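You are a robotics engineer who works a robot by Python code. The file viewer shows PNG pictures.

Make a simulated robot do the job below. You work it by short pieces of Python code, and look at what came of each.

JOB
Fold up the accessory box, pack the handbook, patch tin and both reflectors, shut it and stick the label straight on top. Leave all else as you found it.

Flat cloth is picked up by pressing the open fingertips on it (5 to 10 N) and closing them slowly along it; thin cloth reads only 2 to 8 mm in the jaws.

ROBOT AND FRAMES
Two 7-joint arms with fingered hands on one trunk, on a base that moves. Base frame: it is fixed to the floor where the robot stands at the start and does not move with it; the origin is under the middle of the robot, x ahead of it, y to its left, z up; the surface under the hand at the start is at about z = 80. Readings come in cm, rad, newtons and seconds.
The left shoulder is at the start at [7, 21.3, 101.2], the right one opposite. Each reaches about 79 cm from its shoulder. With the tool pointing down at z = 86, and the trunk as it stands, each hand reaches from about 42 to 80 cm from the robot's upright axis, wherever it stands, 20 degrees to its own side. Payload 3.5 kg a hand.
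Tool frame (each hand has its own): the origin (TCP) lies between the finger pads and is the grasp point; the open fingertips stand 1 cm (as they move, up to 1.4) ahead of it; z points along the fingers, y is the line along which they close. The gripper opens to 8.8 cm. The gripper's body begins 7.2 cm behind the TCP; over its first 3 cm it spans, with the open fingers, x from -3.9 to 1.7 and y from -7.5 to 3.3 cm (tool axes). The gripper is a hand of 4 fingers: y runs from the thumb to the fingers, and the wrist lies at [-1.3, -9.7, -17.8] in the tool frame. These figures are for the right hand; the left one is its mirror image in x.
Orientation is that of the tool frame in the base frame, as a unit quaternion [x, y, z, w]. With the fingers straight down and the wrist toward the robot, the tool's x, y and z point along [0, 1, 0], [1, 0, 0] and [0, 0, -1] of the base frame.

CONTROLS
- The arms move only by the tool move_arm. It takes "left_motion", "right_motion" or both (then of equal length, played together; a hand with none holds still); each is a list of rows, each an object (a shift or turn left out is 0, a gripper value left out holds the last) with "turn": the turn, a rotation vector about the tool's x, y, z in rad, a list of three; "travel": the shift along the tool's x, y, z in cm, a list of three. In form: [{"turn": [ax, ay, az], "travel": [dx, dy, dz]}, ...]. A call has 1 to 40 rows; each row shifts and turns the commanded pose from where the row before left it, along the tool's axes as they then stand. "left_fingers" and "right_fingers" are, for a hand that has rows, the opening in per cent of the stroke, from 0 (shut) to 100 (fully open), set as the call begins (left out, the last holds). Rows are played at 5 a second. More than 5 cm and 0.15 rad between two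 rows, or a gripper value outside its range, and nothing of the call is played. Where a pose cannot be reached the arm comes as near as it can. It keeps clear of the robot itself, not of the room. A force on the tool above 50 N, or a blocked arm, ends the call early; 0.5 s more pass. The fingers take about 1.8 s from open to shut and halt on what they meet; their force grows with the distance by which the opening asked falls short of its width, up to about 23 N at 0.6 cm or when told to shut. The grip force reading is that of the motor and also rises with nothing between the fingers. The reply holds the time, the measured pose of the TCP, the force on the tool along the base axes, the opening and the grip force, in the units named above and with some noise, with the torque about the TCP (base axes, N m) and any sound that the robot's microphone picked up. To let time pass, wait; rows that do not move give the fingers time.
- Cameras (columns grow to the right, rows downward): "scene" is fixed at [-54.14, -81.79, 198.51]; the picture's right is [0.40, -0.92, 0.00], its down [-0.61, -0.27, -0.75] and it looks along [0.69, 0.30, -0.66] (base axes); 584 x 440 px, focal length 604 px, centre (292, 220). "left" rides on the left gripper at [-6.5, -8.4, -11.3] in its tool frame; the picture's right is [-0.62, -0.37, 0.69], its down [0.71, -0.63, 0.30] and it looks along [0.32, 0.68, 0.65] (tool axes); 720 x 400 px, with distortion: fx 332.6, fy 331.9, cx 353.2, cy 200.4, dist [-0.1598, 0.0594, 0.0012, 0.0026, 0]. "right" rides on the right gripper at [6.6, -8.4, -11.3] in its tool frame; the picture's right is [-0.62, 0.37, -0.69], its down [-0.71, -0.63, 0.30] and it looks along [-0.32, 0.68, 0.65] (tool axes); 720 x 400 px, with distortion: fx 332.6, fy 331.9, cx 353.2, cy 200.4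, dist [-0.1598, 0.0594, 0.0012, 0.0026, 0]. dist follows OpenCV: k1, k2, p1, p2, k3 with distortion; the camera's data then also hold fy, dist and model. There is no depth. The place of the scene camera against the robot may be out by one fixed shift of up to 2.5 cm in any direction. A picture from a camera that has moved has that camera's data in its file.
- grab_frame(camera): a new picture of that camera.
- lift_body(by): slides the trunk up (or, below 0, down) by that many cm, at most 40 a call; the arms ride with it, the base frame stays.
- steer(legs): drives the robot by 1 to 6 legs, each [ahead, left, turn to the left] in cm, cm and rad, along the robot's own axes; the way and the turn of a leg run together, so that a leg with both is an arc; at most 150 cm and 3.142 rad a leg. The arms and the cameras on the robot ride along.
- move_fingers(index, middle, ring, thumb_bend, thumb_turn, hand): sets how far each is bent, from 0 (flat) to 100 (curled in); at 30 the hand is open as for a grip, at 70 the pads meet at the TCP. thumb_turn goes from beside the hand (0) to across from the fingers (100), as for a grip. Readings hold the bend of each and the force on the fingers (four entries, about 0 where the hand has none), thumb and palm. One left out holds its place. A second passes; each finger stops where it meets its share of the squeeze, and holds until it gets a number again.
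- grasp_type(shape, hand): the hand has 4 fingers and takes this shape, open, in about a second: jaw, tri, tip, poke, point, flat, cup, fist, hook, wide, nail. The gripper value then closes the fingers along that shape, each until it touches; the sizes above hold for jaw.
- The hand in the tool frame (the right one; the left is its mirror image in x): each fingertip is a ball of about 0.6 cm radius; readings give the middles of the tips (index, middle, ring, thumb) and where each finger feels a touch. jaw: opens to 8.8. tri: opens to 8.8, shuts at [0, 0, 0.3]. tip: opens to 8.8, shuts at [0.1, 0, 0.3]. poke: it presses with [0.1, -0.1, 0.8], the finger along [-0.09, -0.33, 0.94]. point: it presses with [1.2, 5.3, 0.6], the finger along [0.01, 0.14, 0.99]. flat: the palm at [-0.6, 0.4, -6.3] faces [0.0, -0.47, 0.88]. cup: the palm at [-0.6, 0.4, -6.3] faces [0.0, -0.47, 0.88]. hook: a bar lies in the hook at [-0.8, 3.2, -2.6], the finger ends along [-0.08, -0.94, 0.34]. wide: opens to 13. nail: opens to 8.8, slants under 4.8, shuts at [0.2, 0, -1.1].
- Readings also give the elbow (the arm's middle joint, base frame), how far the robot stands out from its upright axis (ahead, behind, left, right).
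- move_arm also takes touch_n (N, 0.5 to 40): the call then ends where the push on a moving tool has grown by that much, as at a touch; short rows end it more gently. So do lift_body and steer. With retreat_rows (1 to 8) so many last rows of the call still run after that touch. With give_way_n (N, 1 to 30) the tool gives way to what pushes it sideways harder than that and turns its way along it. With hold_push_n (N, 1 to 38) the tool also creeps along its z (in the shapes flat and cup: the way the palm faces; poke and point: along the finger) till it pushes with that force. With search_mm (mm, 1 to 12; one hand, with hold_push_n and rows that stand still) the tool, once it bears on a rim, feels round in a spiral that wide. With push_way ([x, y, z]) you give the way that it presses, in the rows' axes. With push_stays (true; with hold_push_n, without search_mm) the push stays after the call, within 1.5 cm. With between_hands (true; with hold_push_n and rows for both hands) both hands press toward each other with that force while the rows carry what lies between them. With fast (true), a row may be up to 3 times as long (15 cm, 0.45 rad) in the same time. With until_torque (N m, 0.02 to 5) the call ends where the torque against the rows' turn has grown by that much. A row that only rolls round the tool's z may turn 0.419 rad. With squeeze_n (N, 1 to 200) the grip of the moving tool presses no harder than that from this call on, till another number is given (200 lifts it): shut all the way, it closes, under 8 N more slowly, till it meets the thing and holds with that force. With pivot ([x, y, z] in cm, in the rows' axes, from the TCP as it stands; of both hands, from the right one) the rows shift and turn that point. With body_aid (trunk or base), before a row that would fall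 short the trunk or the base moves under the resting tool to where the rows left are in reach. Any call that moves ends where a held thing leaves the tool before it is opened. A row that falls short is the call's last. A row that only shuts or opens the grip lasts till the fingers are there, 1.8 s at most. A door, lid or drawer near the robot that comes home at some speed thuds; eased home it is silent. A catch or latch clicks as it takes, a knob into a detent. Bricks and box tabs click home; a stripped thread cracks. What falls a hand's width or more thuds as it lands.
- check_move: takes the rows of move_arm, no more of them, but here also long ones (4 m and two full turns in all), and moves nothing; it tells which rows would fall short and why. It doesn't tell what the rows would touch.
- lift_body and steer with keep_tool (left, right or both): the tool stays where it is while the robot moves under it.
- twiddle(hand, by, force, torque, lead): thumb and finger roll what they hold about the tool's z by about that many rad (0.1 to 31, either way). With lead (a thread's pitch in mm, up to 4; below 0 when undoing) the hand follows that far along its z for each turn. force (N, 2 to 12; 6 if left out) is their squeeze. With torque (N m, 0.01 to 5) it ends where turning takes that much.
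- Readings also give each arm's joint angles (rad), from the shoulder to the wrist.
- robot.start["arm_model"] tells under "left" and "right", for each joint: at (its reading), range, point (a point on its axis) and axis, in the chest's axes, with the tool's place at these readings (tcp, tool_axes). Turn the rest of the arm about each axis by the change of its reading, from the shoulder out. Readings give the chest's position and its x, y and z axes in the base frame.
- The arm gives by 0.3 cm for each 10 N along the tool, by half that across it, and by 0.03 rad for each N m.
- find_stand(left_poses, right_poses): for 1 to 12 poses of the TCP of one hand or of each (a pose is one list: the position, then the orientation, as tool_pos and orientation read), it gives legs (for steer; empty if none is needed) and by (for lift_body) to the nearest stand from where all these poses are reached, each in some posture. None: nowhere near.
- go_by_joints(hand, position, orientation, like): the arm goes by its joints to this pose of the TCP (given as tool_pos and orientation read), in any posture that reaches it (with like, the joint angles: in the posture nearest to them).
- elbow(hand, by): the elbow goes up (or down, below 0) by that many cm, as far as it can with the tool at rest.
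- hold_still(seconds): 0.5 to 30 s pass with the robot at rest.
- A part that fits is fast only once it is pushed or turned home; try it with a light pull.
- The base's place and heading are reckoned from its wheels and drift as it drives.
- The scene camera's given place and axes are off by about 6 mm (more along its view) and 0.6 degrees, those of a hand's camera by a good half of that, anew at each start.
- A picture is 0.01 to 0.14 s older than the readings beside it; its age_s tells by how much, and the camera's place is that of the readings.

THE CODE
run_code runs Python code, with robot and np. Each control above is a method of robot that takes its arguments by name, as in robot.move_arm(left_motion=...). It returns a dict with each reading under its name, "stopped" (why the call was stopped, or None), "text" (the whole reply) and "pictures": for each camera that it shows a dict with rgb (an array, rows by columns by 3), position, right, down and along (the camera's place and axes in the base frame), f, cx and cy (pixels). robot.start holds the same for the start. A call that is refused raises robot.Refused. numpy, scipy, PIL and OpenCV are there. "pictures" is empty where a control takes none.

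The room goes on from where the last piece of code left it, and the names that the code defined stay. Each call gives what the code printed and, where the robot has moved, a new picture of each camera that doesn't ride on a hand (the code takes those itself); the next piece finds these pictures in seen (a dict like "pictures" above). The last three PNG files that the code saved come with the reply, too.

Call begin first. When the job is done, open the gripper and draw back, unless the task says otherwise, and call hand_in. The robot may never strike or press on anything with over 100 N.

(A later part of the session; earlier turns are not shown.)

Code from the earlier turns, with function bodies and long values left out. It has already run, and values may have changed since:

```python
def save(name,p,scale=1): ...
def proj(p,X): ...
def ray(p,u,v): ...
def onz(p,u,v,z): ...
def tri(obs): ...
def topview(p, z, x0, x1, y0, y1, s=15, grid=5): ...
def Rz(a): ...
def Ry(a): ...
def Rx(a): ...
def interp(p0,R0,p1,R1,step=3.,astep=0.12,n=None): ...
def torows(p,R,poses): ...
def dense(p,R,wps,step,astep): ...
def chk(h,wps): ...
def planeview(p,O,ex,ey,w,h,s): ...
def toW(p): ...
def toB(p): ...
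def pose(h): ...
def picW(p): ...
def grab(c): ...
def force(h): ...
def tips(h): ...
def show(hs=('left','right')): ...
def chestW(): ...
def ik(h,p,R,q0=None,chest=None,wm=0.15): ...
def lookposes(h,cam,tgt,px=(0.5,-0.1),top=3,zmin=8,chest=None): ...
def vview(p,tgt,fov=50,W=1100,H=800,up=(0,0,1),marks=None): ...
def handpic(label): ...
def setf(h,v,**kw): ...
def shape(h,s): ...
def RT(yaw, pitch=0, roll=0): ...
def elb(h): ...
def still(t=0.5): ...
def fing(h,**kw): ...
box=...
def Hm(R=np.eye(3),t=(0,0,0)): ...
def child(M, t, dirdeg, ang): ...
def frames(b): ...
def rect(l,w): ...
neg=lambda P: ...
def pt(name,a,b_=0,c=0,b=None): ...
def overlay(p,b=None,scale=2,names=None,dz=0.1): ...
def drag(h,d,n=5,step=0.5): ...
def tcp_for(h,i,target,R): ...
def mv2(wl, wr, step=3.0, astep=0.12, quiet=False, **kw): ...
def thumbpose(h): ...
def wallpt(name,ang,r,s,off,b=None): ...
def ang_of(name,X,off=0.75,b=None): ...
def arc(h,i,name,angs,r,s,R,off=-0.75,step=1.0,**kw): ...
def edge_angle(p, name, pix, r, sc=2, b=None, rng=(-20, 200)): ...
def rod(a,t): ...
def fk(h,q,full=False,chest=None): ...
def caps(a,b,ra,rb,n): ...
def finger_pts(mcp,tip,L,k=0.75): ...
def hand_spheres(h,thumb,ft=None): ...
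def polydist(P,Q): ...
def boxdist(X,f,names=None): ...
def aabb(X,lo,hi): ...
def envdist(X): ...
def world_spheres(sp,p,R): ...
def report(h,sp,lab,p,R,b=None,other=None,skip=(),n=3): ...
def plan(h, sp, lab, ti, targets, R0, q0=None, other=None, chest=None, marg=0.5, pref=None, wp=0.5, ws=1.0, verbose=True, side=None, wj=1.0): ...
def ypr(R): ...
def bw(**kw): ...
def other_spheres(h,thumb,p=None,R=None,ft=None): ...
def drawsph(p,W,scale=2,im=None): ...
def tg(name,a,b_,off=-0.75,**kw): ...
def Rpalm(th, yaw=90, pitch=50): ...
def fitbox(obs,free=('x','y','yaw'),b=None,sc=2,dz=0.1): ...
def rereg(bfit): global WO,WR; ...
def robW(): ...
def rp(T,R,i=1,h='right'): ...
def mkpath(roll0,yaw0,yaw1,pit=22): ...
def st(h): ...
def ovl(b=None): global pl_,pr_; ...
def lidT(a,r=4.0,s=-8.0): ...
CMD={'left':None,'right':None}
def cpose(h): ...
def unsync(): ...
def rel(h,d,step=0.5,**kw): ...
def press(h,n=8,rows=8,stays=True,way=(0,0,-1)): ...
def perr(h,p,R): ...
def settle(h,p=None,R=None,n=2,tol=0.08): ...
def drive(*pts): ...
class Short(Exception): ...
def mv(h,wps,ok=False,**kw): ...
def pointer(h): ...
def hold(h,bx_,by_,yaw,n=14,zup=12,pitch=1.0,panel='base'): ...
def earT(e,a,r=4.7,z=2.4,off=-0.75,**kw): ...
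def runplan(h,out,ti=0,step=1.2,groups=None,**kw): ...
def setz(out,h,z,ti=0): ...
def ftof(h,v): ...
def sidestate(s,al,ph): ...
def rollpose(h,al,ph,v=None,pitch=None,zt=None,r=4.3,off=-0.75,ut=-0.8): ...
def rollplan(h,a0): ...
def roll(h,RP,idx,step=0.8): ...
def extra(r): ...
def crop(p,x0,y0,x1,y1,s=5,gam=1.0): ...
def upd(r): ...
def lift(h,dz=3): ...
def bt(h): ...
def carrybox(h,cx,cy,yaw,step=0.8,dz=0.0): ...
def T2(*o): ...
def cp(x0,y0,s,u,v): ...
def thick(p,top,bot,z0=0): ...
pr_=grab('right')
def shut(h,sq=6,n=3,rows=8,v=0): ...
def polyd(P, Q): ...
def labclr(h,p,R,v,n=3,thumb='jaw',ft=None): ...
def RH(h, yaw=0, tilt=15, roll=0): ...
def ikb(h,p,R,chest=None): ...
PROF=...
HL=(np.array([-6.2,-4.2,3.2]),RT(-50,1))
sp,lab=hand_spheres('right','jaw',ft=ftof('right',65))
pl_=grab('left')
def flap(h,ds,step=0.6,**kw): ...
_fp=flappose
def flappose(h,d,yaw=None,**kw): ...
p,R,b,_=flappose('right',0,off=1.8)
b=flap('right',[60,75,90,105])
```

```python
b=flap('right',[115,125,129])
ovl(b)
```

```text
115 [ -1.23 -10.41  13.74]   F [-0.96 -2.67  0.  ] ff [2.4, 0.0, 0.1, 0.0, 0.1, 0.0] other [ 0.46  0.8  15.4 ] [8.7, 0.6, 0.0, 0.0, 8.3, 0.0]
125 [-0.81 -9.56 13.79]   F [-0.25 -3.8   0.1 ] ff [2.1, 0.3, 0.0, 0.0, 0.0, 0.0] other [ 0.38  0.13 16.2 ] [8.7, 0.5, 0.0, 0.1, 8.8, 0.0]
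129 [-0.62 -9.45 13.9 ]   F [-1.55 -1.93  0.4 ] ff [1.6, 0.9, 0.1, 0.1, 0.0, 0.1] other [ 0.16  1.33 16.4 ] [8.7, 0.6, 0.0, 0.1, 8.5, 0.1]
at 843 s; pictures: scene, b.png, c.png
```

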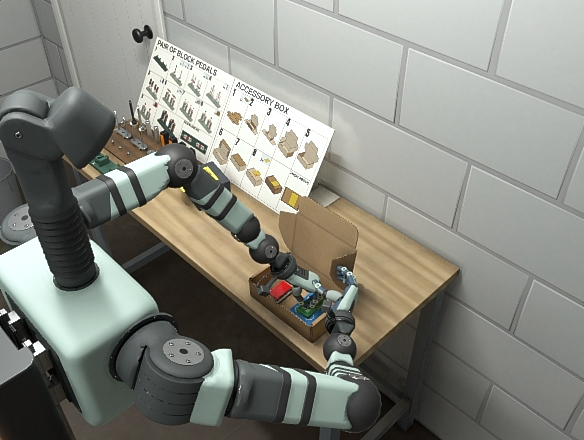

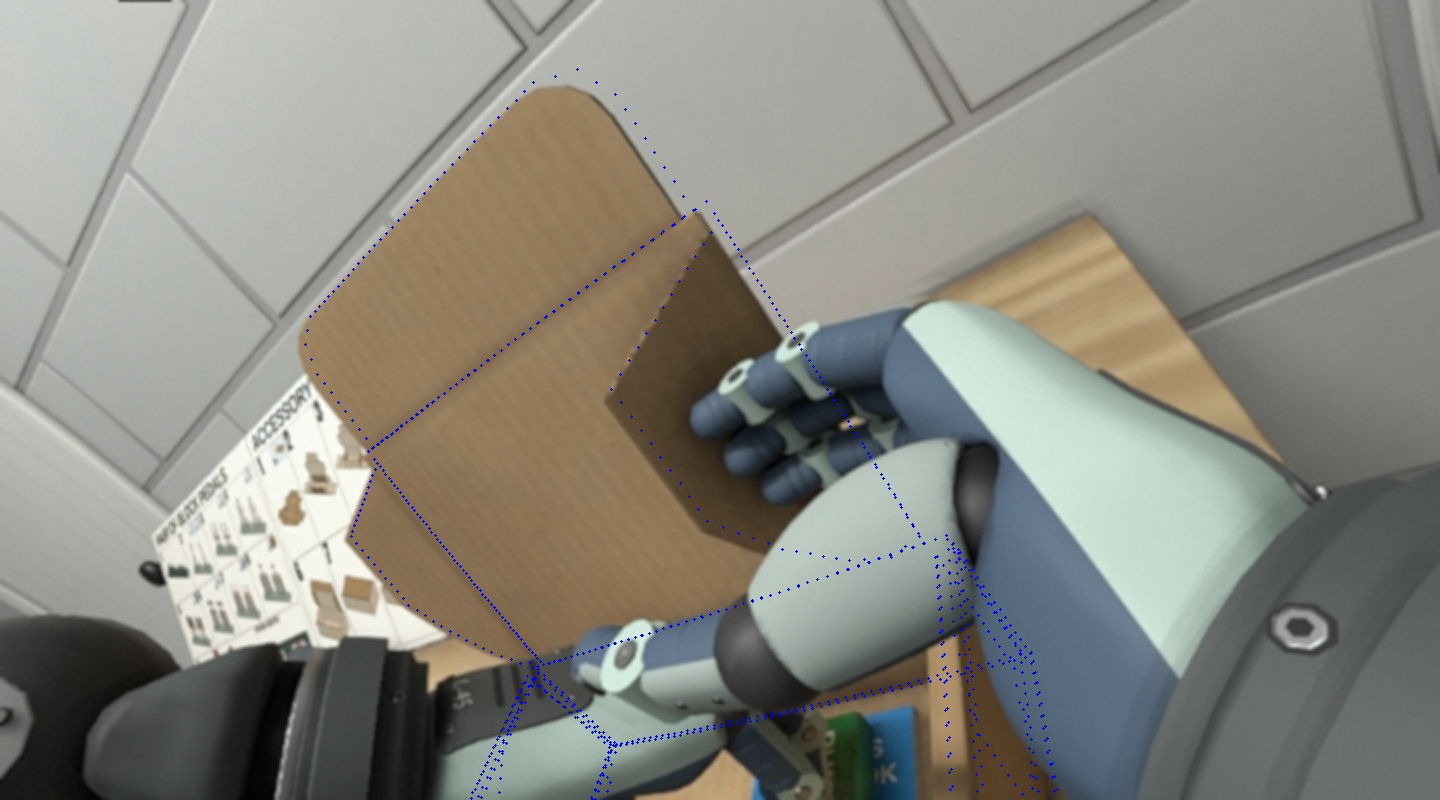

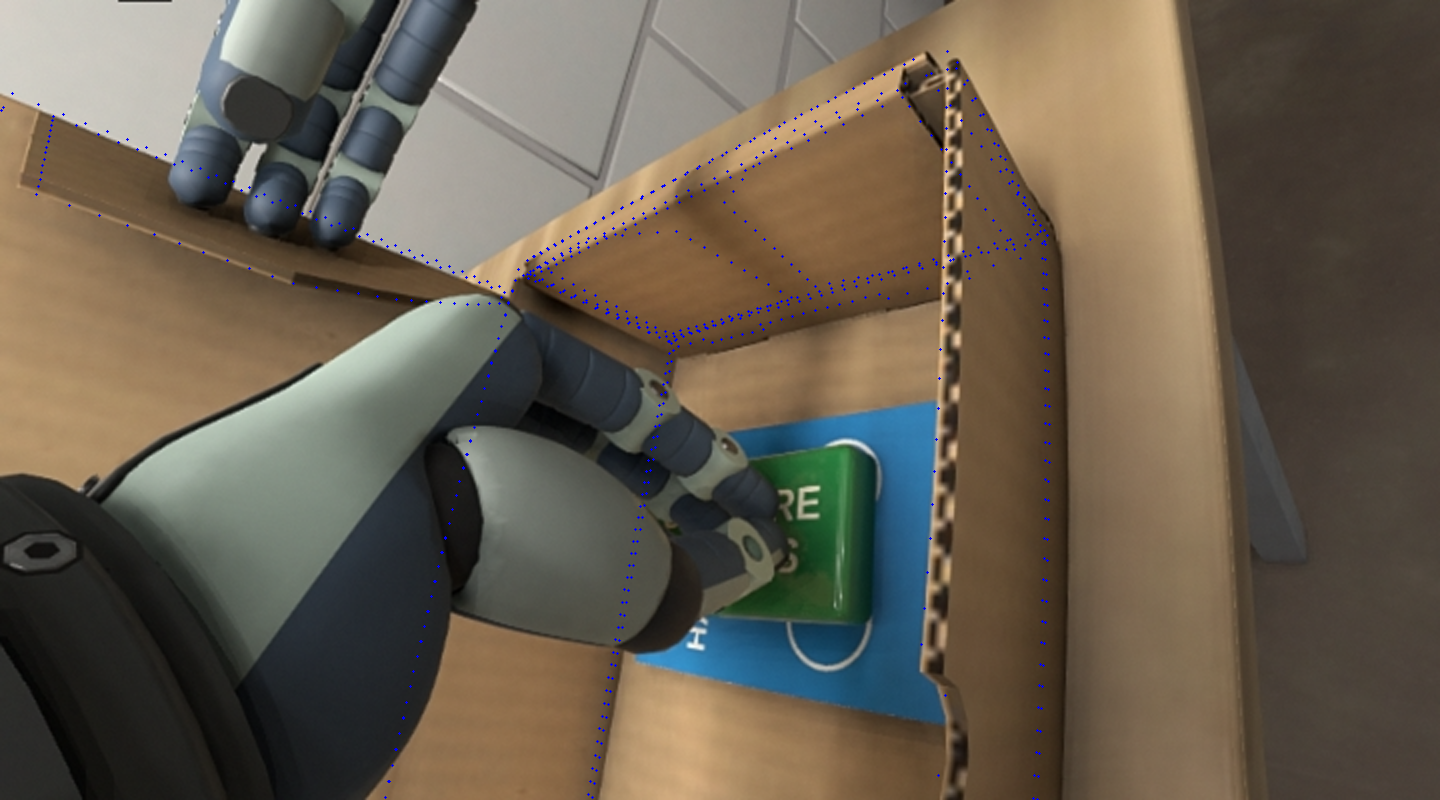

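```python
b=flap('right',[115,100,85])
rel('right',[0,-2.5,0],step=1,quiet=True); still(1.0)
ovl(bw(DR=92,lid=1))
```

```text
115 [ -1.13 -10.2   13.66]   F [-0.02 -0.54  0.2 ] ff [1.3, 0.0, 0.0, 0.1, 0.1, 0.0] other [ 0.08  0.67 16.  ] [8.7, 0.6, 0.0, 0.0, 8.6, 0.0]
100 [ -1.69 -11.34  13.44]   F [ 0.59 -1.06 -0.7 ] ff [0.0, 0.3, 0.1, 0.1, 0.0, 0.0] other [-0.65 -0.55 16.1 ] [8.8, 0.7, 0.0, 0.0, 8.9, 0.1]
85 [ -2.1  -12.16  13.18]   F [ 0.16  0.16 -0.3 ] ff [0.0, 0.1, 0.1, 0.0, 0.0, 0.0] other [-0.55 -0.83 16.8 ] [8.8, 0.6, 0.0, 0.0, 8.4, 0.0]
at 848 s; pictures: scene, b.png, c.png
```

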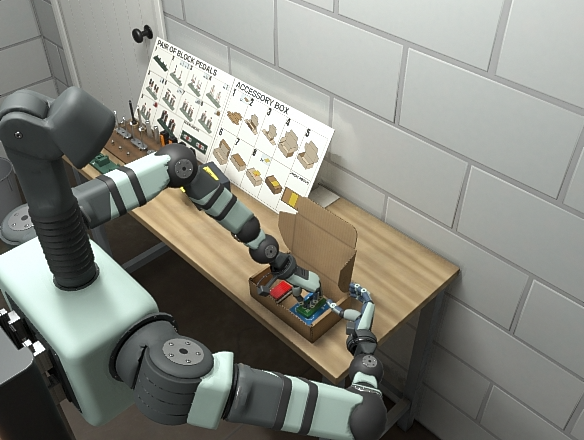

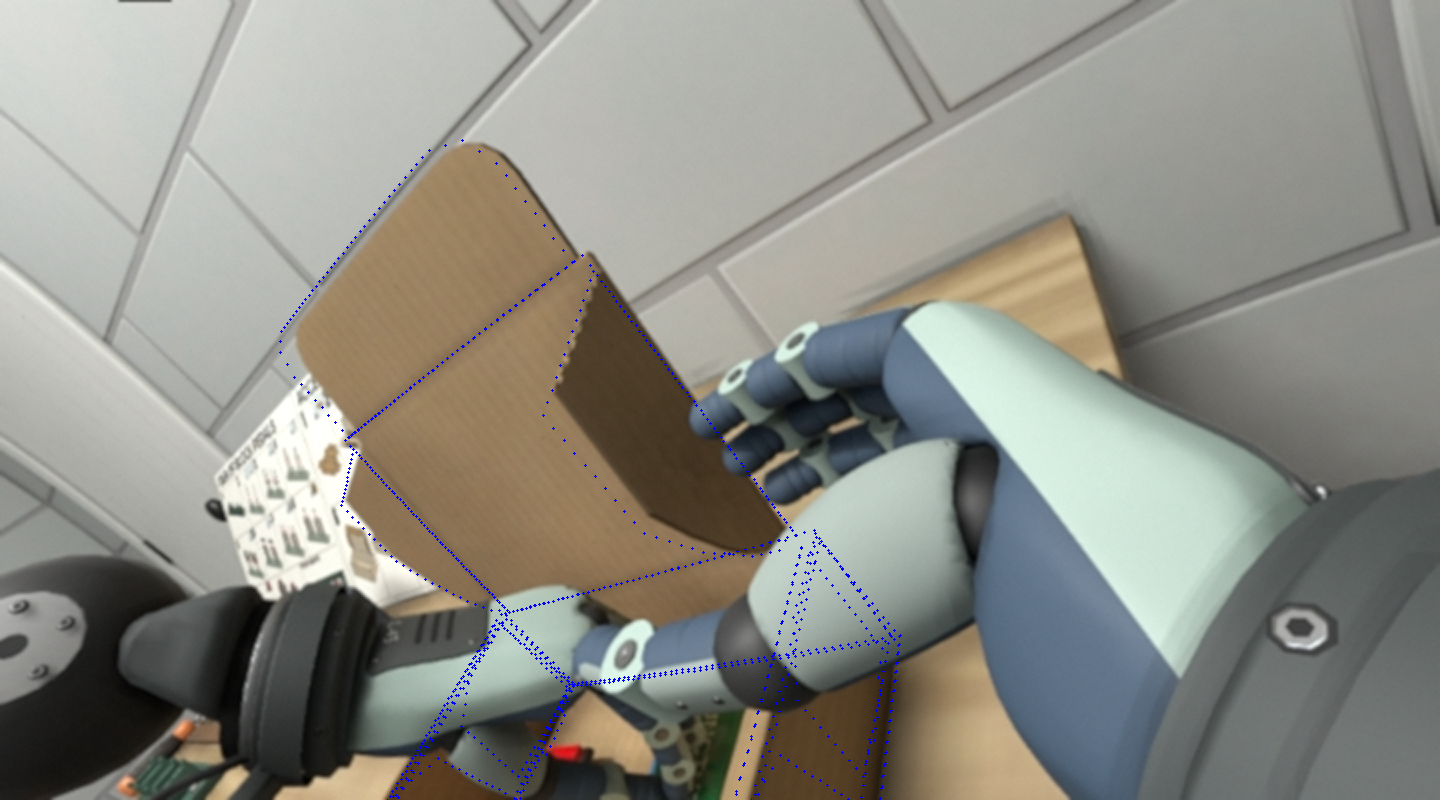

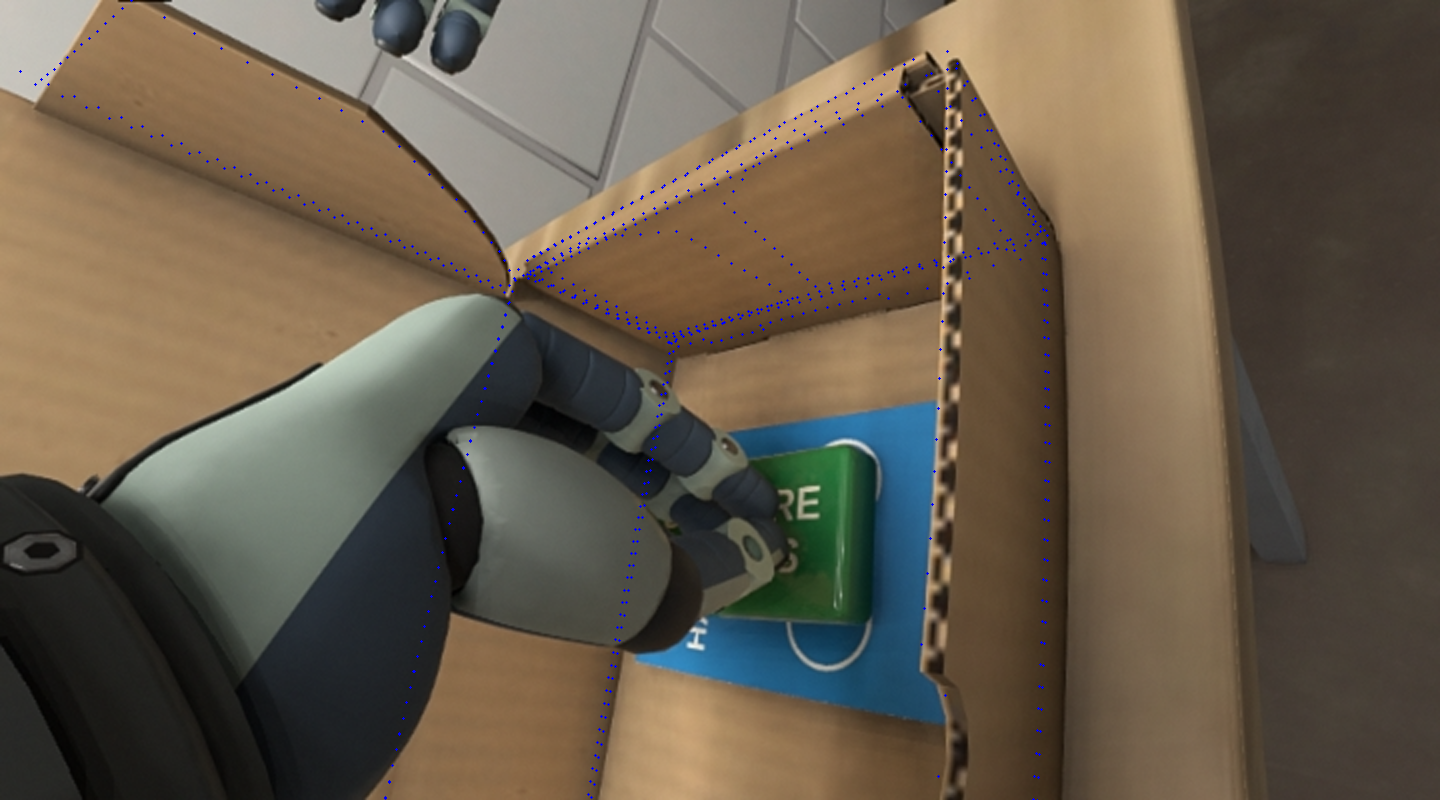

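```python
b2=fitbox([(pl_,'DR',0,12.3,36,106),(pl_,'DR',5.55,5.6,368,110),(pl_,'DR',0,0.2,508,296),(pr_,'DR',5.55,10.2,556,393),(pr_,'DR',5.55,5.6,649,513),(pr_,'lid',12.95,-9.75,590,252),(pr_,'lid',12.95,9.75,357,441)],free=('DR','lid','B','y'),b=bw(DR=90))
b2=fitbox([(pl_,'DR',0,12.3,36,106),(pl_,'DR',5.55,5.6,368,110),(pl_,'DR',0,0.2,508,296)],free=('DR','lid','y'),b=bw(DR=90))
```

```text
{'DR': np.float64(85.1), 'lid': np.float64(-5.19), 'B': np.float64(87.23), 'y': np.float64(-1.04)} res [[1.4, 0.6], [1.5, -0.0], [-1.2, -0.1], [-1.2, -1.7], [-0.1, 1.6], [-1.0, -0.5], [-2.1, -3.5]]
{'DR': np.float64(84.75), 'lid': np.float64(-2.57), 'y': np.float64(-1.1)} res [[2.3, 0.9], [2.2, 1.0], [-2.5, 0.1]]
at 848 s; pictures: none, as the robot has not moved
```

```python
PROF.update({105:(86,1),115:(85,-1),125:(85,-3),135:(85,-5),145:(85,-7)})
othL=other_spheres('left','jaw',ft=ftof('left',6)); sp,lab=hand_spheres('right','jaw',ft=ftof('right',50))
YW=lambda d: float(np.interp(d,[0,60,110,140],[1,2,10,20]))
def flappose(h,d,yaw=None,**kw): return _fp(h,d,yaw=YW(d) if yaw is None else yaw,**kw)
for d in (125,137):
    p,R,b,loc=flappose('right',d,v=50); print(report('right',sp,lab,p,R,b=b,other=othL,n=14))
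setf('right',50)
b=flap('right',[85,100,115,127,137],v=50)
pl_=grab('left'); save('a.png',overlay(pl_,b))
b=flap('right',[120,105,88],v=50)
rel('right',[0,-2.5,0],step=1,quiet=True); still(1.0)
ovl(bw(DR=92,lid=-3))
```

```text
t0/DR 0.0 t1/DR 0.0 t2/DR 0.2 f1/DR 0.3 f0/DR 0.8 f2/DR 0.8 f1/lid 2.1 f2/lid 2.6 t3/other 2.8 t2/lid 2.9 t1/lid 2.9 f0/lid 3.0 t0/lid 3.2 th/other 3.2
t1/DR 0.0 t2/DR 0.1 t0/DR 0.1 f1/DR 0.2 f2/DR 0.6 f0/DR 0.7 f1/lid 1.8 t3/other 2.1 f2/lid 2.1 th/other 2.3 t2/lid 2.4 t1/lid 2.5 f0/lid 2.7 t0/lid 2.8
85 [ -2.18 -12.09  13.15]   F [-0.21 -0.6   1.1 ] ff [0.0, 0.0, 0.0, 0.0, 0.0, 0.0] other [ 0.44  0.26 16.8 ] [8.8, 0.7, 0.1, 0.1, 8.5, 0.0]
100 [ -2.02 -11.15  13.27]   F [ 0.23 -0.66  1.  ] ff [0.0, 0.5, 0.0, 0.0, 0.1, 0.0] other [-0.83  0.24 14.6 ] [8.7, 0.6, 0.1, 0.1, 8.5, 0.0]
115 [ -1.34 -10.08  13.36]   F [-0.6  -1.59  0.2 ] ff [0.0, 1.1, 0.0, 0.1, 0.1, 0.0] other [-0.07  0.19 16.9 ] [8.7, 0.7, 0.0, 0.1, 8.6, 0.0]
127 [-0.75 -9.06 13.44]   F [-1.67 -1.87  0.9 ] ff [0.5, 1.4, 0.0, 0.0, 0.0, 0.1] other [-0.48  0.47 14.5 ] [8.7, 0.5, 0.0, 0.1, 8.3, 0.0]
137 [-0.22 -8.63 13.62]   F [-1.5  -1.17 -0.1 ] ff [0.0, 1.6, 0.3, 0.0, 0.0, 0.0] other [ 0.34  0.54 16.  ] [8.5, 0.5, 0.0, 0.0, 8.2, 0.1]
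120 [-1.25 -9.87 13.66]   F [-0.95 -0.02 -0.6 ] ff [0.1, 0.7, 0.0, 0.1, 0.1, 0.1] other [-0.42  0.28 16.4 ] [8.8, 0.6, 0.0, 0.0, 8.5, 0.0]
105 [ -2.12 -11.03  13.25]   F [-0.12 -0.57 -0.1 ] ff [0.0, 0.2, 0.0, 0.0, 0.1, 0.1] other [ 0.29 -0.22 16.1 ] [8.7, 0.7, 0.1, 0.0, 8.5, 0.0]
88 [ -2.26 -12.03  13.11]   F [ 0.17 -0.47  0.  ] ff [0.0, 0.0, 0.0, 0.0, 0.0, 0.1] other [ 0.62  0.64 15.8 ] [8.7, 0.6, 0.0, 0.0, 8.5, 0.1]
at 861 s; pictures: scene, a.png, b.png, c.png
```

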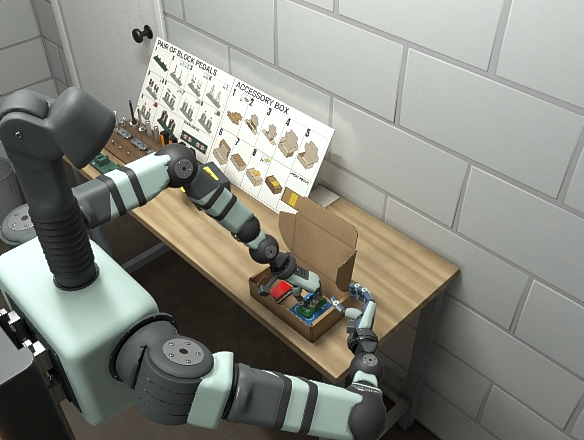

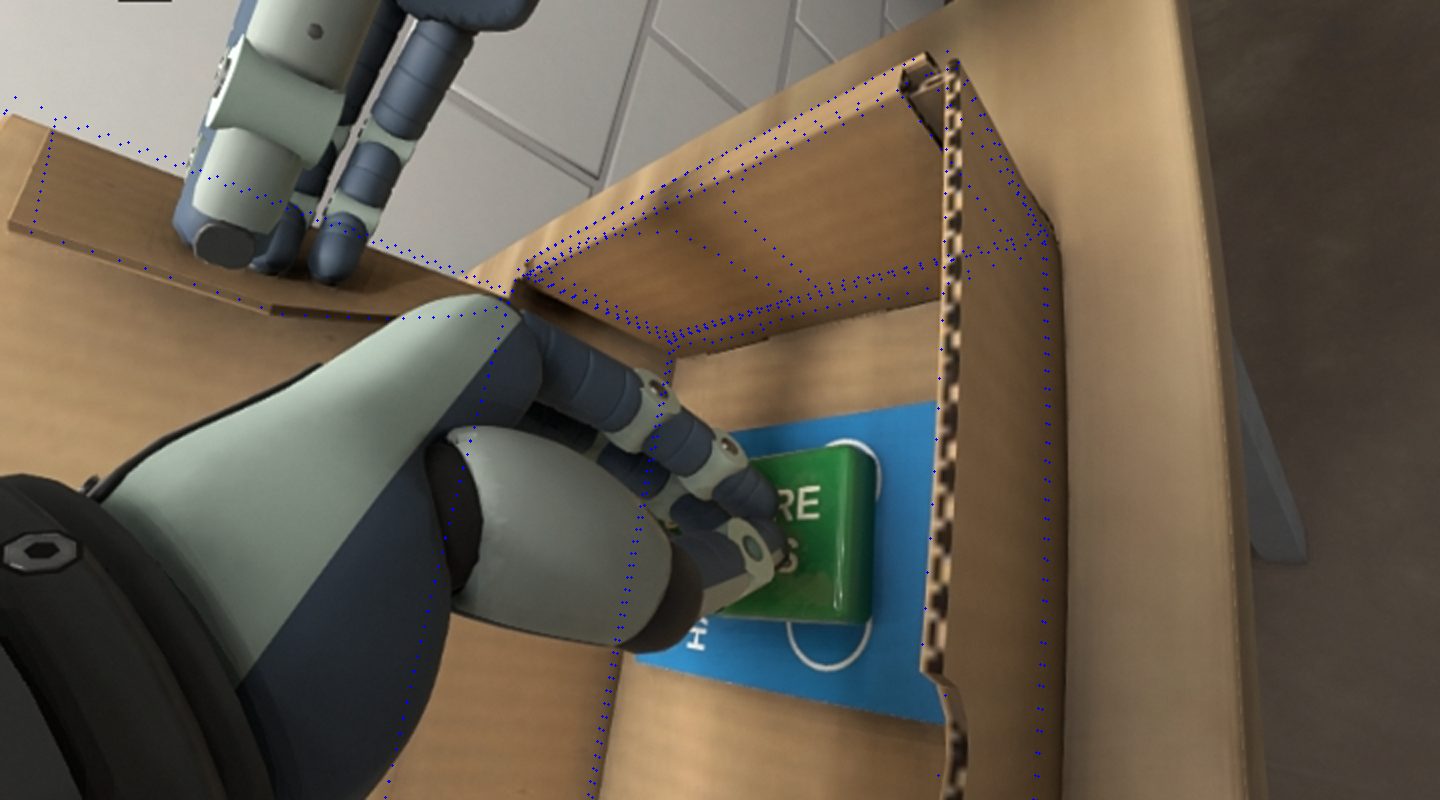

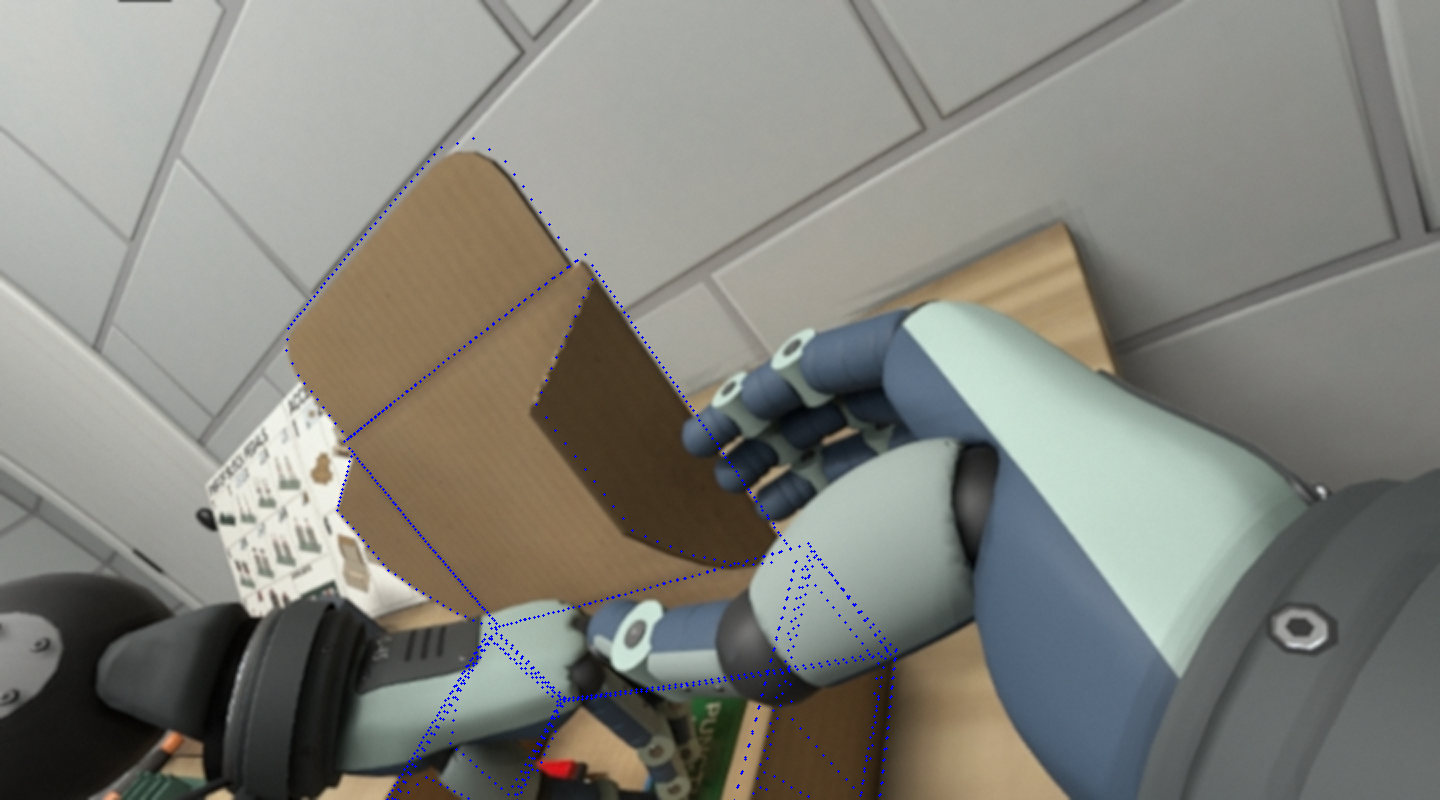

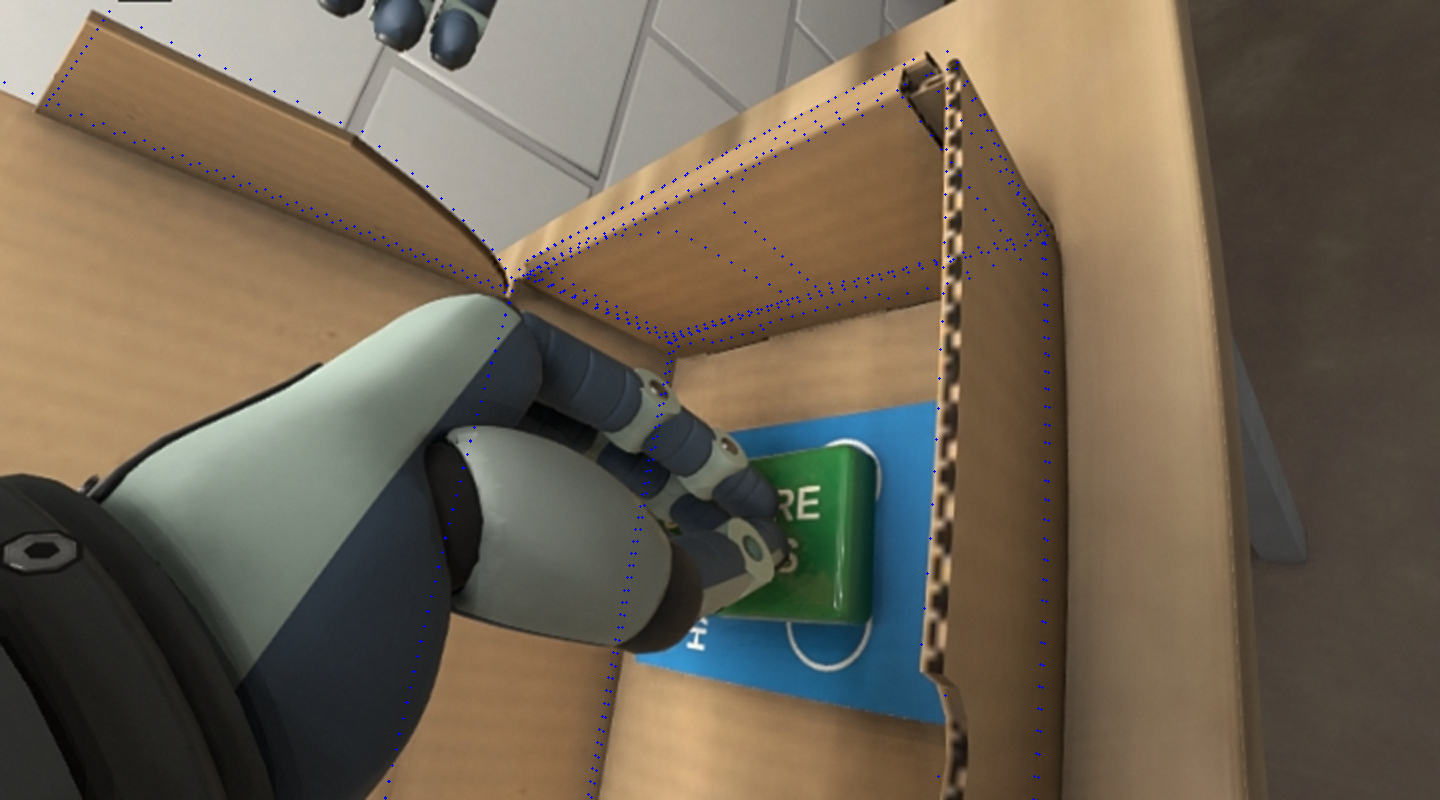

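```python
box.update(DR=93,lid=-2)
spR,labR=hand_spheres('right','jaw',ft=ftof('right',6)); sp,lab=hand_spheres('left','jaw',ft=ftof('left',55))
def flt(r,bad=('base','env'),k=4):
    t=r.split(); return ' '.join(a+' '+b for a,b in [s for s in zip(t[::2],t[1::2]) if not any(x in s[0] for x in bad)][:k])
for yw in (0,10,20):
    HR=(np.array([-6.3,-3.8,3.4]),RT(yw,1)); othR=other_spheres('right','jaw',p=HR[0],R=HR[1],ft=ftof('right',6))
    print(yw,ikb('right',*HR)[1:],flt(report('right',spR,labR,*HR,b=bw(B=90,lid=16),n=30)))
    for d in (0,45,137):
        p,R,b,loc=flappose('left',d,v=55); print('   ',d,round(ikb('left',p,R)[2],2),flt(report('left',sp,lab,p,R,b=b,other=othR,n=40),('DL','lid')))
```

```text
0 (0.0005093207657198342, 0.5505802918456272) th/F 0.7 f1/lid 2.8 palm/DR 2.8 f2/lid 3.0
    0 0.78 t2/L 5.5 t2/B 5.5 t2/L2 5.6 t2/BL 5.7
    45 0.77 t2/L 4.4 t2/L2 4.4 t2/L3 4.8 t2/BL 4.9
    137 0.72 palm/L 4.8 palm/L2 4.8 f2/L2 4.9 f2/L 4.9
10 (0.00026234703756212286, 0.6221274304858719) th/F 0.7 palm/DR 2.6 f2/lid 2.7 f1/lid 2.7
    0 0.78 t2/L 5.5 t2/B 5.5 t2/L2 5.6 t2/BL 5.7
    45 0.77 t2/L 4.4 t2/L2 4.4 t2/L3 4.8 t2/BL 4.9
    137 0.72 palm/L 4.8 palm/L2 4.8 f2/L2 4.9 f2/L 4.9
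20 (0.00014893897337922254, 0.6711836156274457) th/F 1.0 palm/DR 2.0 wrist/DR 2.1 f2/lid 2.4
    0 0.78 t2/L 5.5 t2/B 5.5 t2/L2 5.6 t2/BL 5.7
    45 0.77 t2/L 4.4 t2/L2 4.4 t2/L3 4.8 t2/BL 4.9
    137 0.72 palm/L 4.8 palm/L2 4.8 f2/L2 4.9 f2/L 4.9
at 861 s; pictures: none, as the robot has not moved
```

```python
rel('right',[0,-5,1],step=2,quiet=True)
lift('left',2); mv('left',[([-7,-3.5,14],HL[1]),([-10,6,17],HL[1]),([-10,22,17],RT(-60,25))],quiet=True)
pL0,RL0,b,_=flappose('left',0,off=1.8,v=55)
wl=[(pL0+[-2,8,1],RL0),(pL0+[0,4,0],RL0)]; print(chk('left',wl+[(pL0,RL0)]).split('\n')[0])
mv('left',wl,fingers=55,quiet=True)
HR=(np.array([-5.9,-3.9,3.4]),RT(12,1))
wr=[([-12,-21,18],RT(45,20)),([-12,-8,17],HR[1]),([-7.5,-3.9,14],HR[1]),(HR[0]+[0,0,6],HR[1]),(HR[0]+[0,0,0.8],HR[1])]
print(chk('right',wr).split('\n')[0])
mv('right',wr[:4],fingers=6,quiet=True); mv('right',wr[4:],step=1.5); settle('right'); print(tips('right'))
ovl(); save('a.png',topview(pr_,2.3,-14,4,-14,12,s=35,grid=2))
```

```text
STOP stopped in row 2 (left hand): the held thing left the tool; the commanded pose is now the measured one
every row is in reach
every row is in reach
  right p [-5.93 -3.64  4.47] F [ 0.1  -0.28  0.7 ] w 0.61 ff [0.0, 0.0, 0.1, 0.0, 0.0, 0.1] j [ 1.76 -0.02  0.64  1.5   0.46  0.4  -0.29]
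[[-4.98 -3.27  4.  ]
 [-4.74 -4.69  4.06]
 [-4.34 -6.08  4.39]
 [-6.6  -4.11  4.09]]
at 880 s; pictures: scene, b.png, c.png, a.png
```

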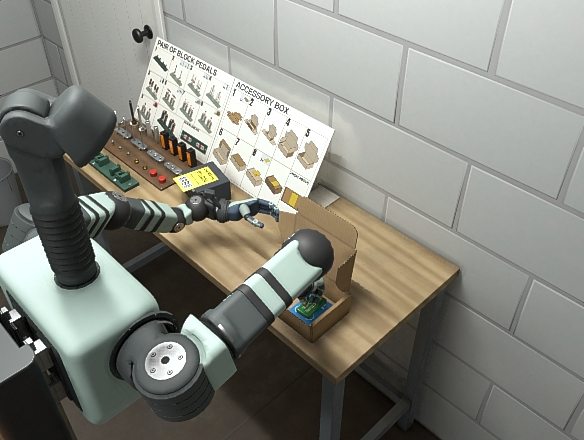

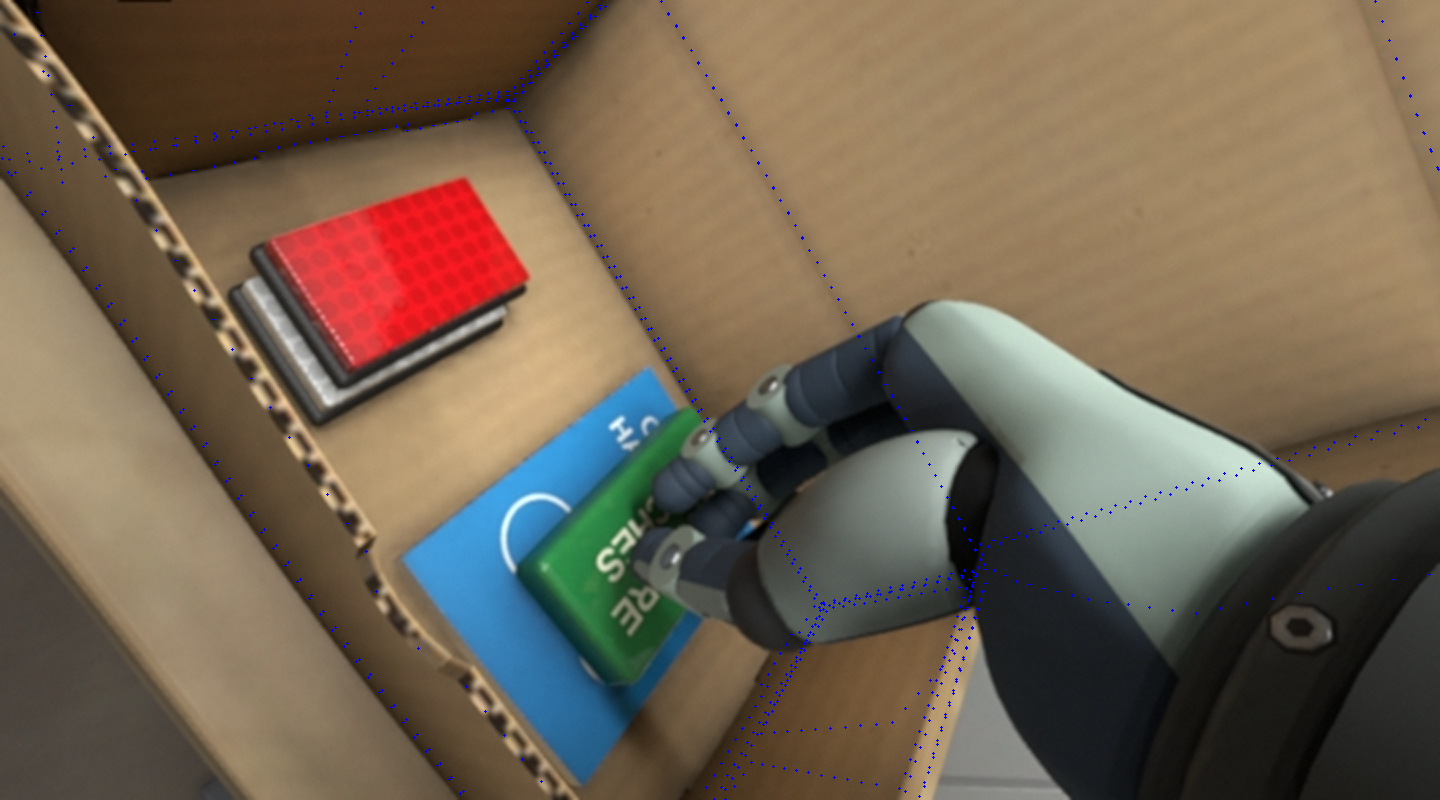

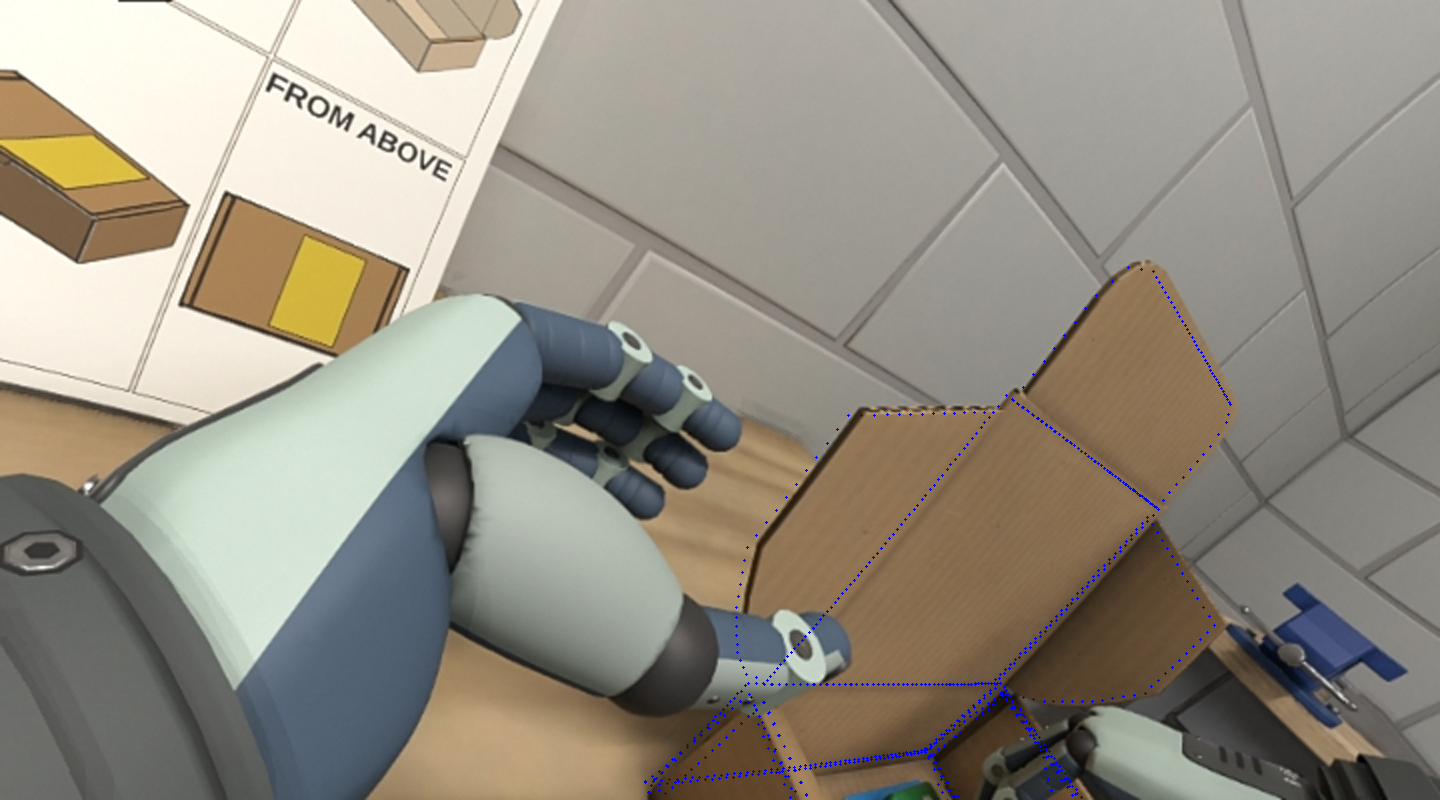

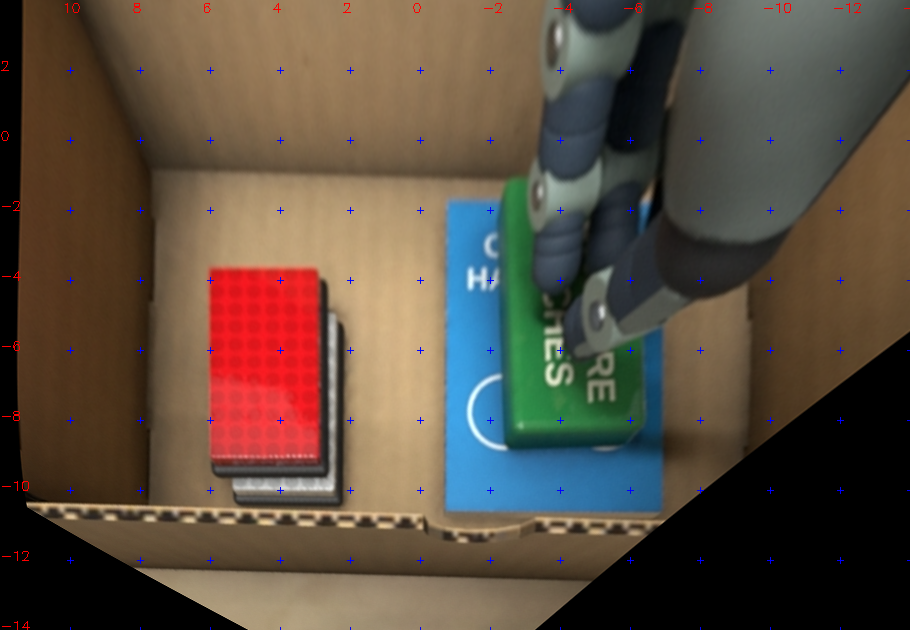

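```python
pBoard=pl_
rel('right',[0,-0.25,0],quiet=True)
press('right',16,rows=12); print(tips('right'))
mv('left',[(pL0+[0.5,0,0],RL0)],step=1.0,quiet=True); settle('left'); print(tips('left'))
b=flap('left',[0,10,20,30,45,60],v=55)
ovl(b)
```

```text
right p [-5.84 -4.17  3.25] F [-1.17 -1.79 15.  ] w 0.68 ff [0.1, 0.1, 0.0, 0.0, 14.7, 0.0] j [ 1.72 -0.02  0.61  1.45  0.41  0.39 -0.32]
[[-5.14 -3.46  2.93]
 [-4.91 -4.87  2.99]
 [-4.51 -6.27  3.32]
 [-6.76 -4.3   3.02]]
[[ 5.49 11.87 14.52]
 [ 5.44 11.82 12.95]
 [ 5.46 12.27 11.69]
 [-0.69 12.02 13.94]]
0 [ 3.8  11.99 12.77]   F [ 1.39 -0.04  0.6 ] ff [0.3, 0.0, 0.0, 0.0, 0.0, 0.1] other [-2.27 -0.17 16.7 ] [0.0, 0.0, 0.0, 0.0, 16.2, 0.1]
10 [ 2.27 12.1  13.12]   F [ 0.32 -0.31  0.6 ] ff [0.3, 0.2, 0.2, 0.1, 0.1, 0.0] other [-1.41 -0.82 15.7 ] [0.0, 0.0, 0.0, 0.0, 15.4, 0.1]
20 [ 0.57 12.11 12.88]   F [ 2.09  0.1  -0.5 ] ff [0.1, 0.7, 1.3, 0.1, 0.1, 0.0] other [-1.24  0.2  13.3 ] [11.6, 1.9, 0.0, 0.1, 9.6, 0.1]
30 [-0.59 12.08 12.69]   F [ 4.68  0.28 -0.3 ] ff [0.1, 1.6, 2.3, 0.1, 0.0, 0.0] other [-1.85  0.72 16.6 ] [6.5, 1.2, 0.0, 0.1, 13.1, 0.0]
45 [-1.6  11.74 12.53]   F [3.68 0.99 0.2 ] ff [0.1, 2.0, 2.0, 0.0, 0.0, 0.1] other [-1.24  0.51 15.3 ] [8.0, 1.3, 0.1, 0.1, 8.4, 0.0]
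60 [-2.09 11.11 12.5 ]   F [ 1.31  2.9  -0.2 ] ff [0.1, 3.5, 0.1, 0.0, 0.0, 0.0] other [-0.5  -0.07 15.  ] [8.1, 2.0, 0.0, 0.0, 7.0, 0.0]
at 892 s; pictures: scene, b.png, c.png
```

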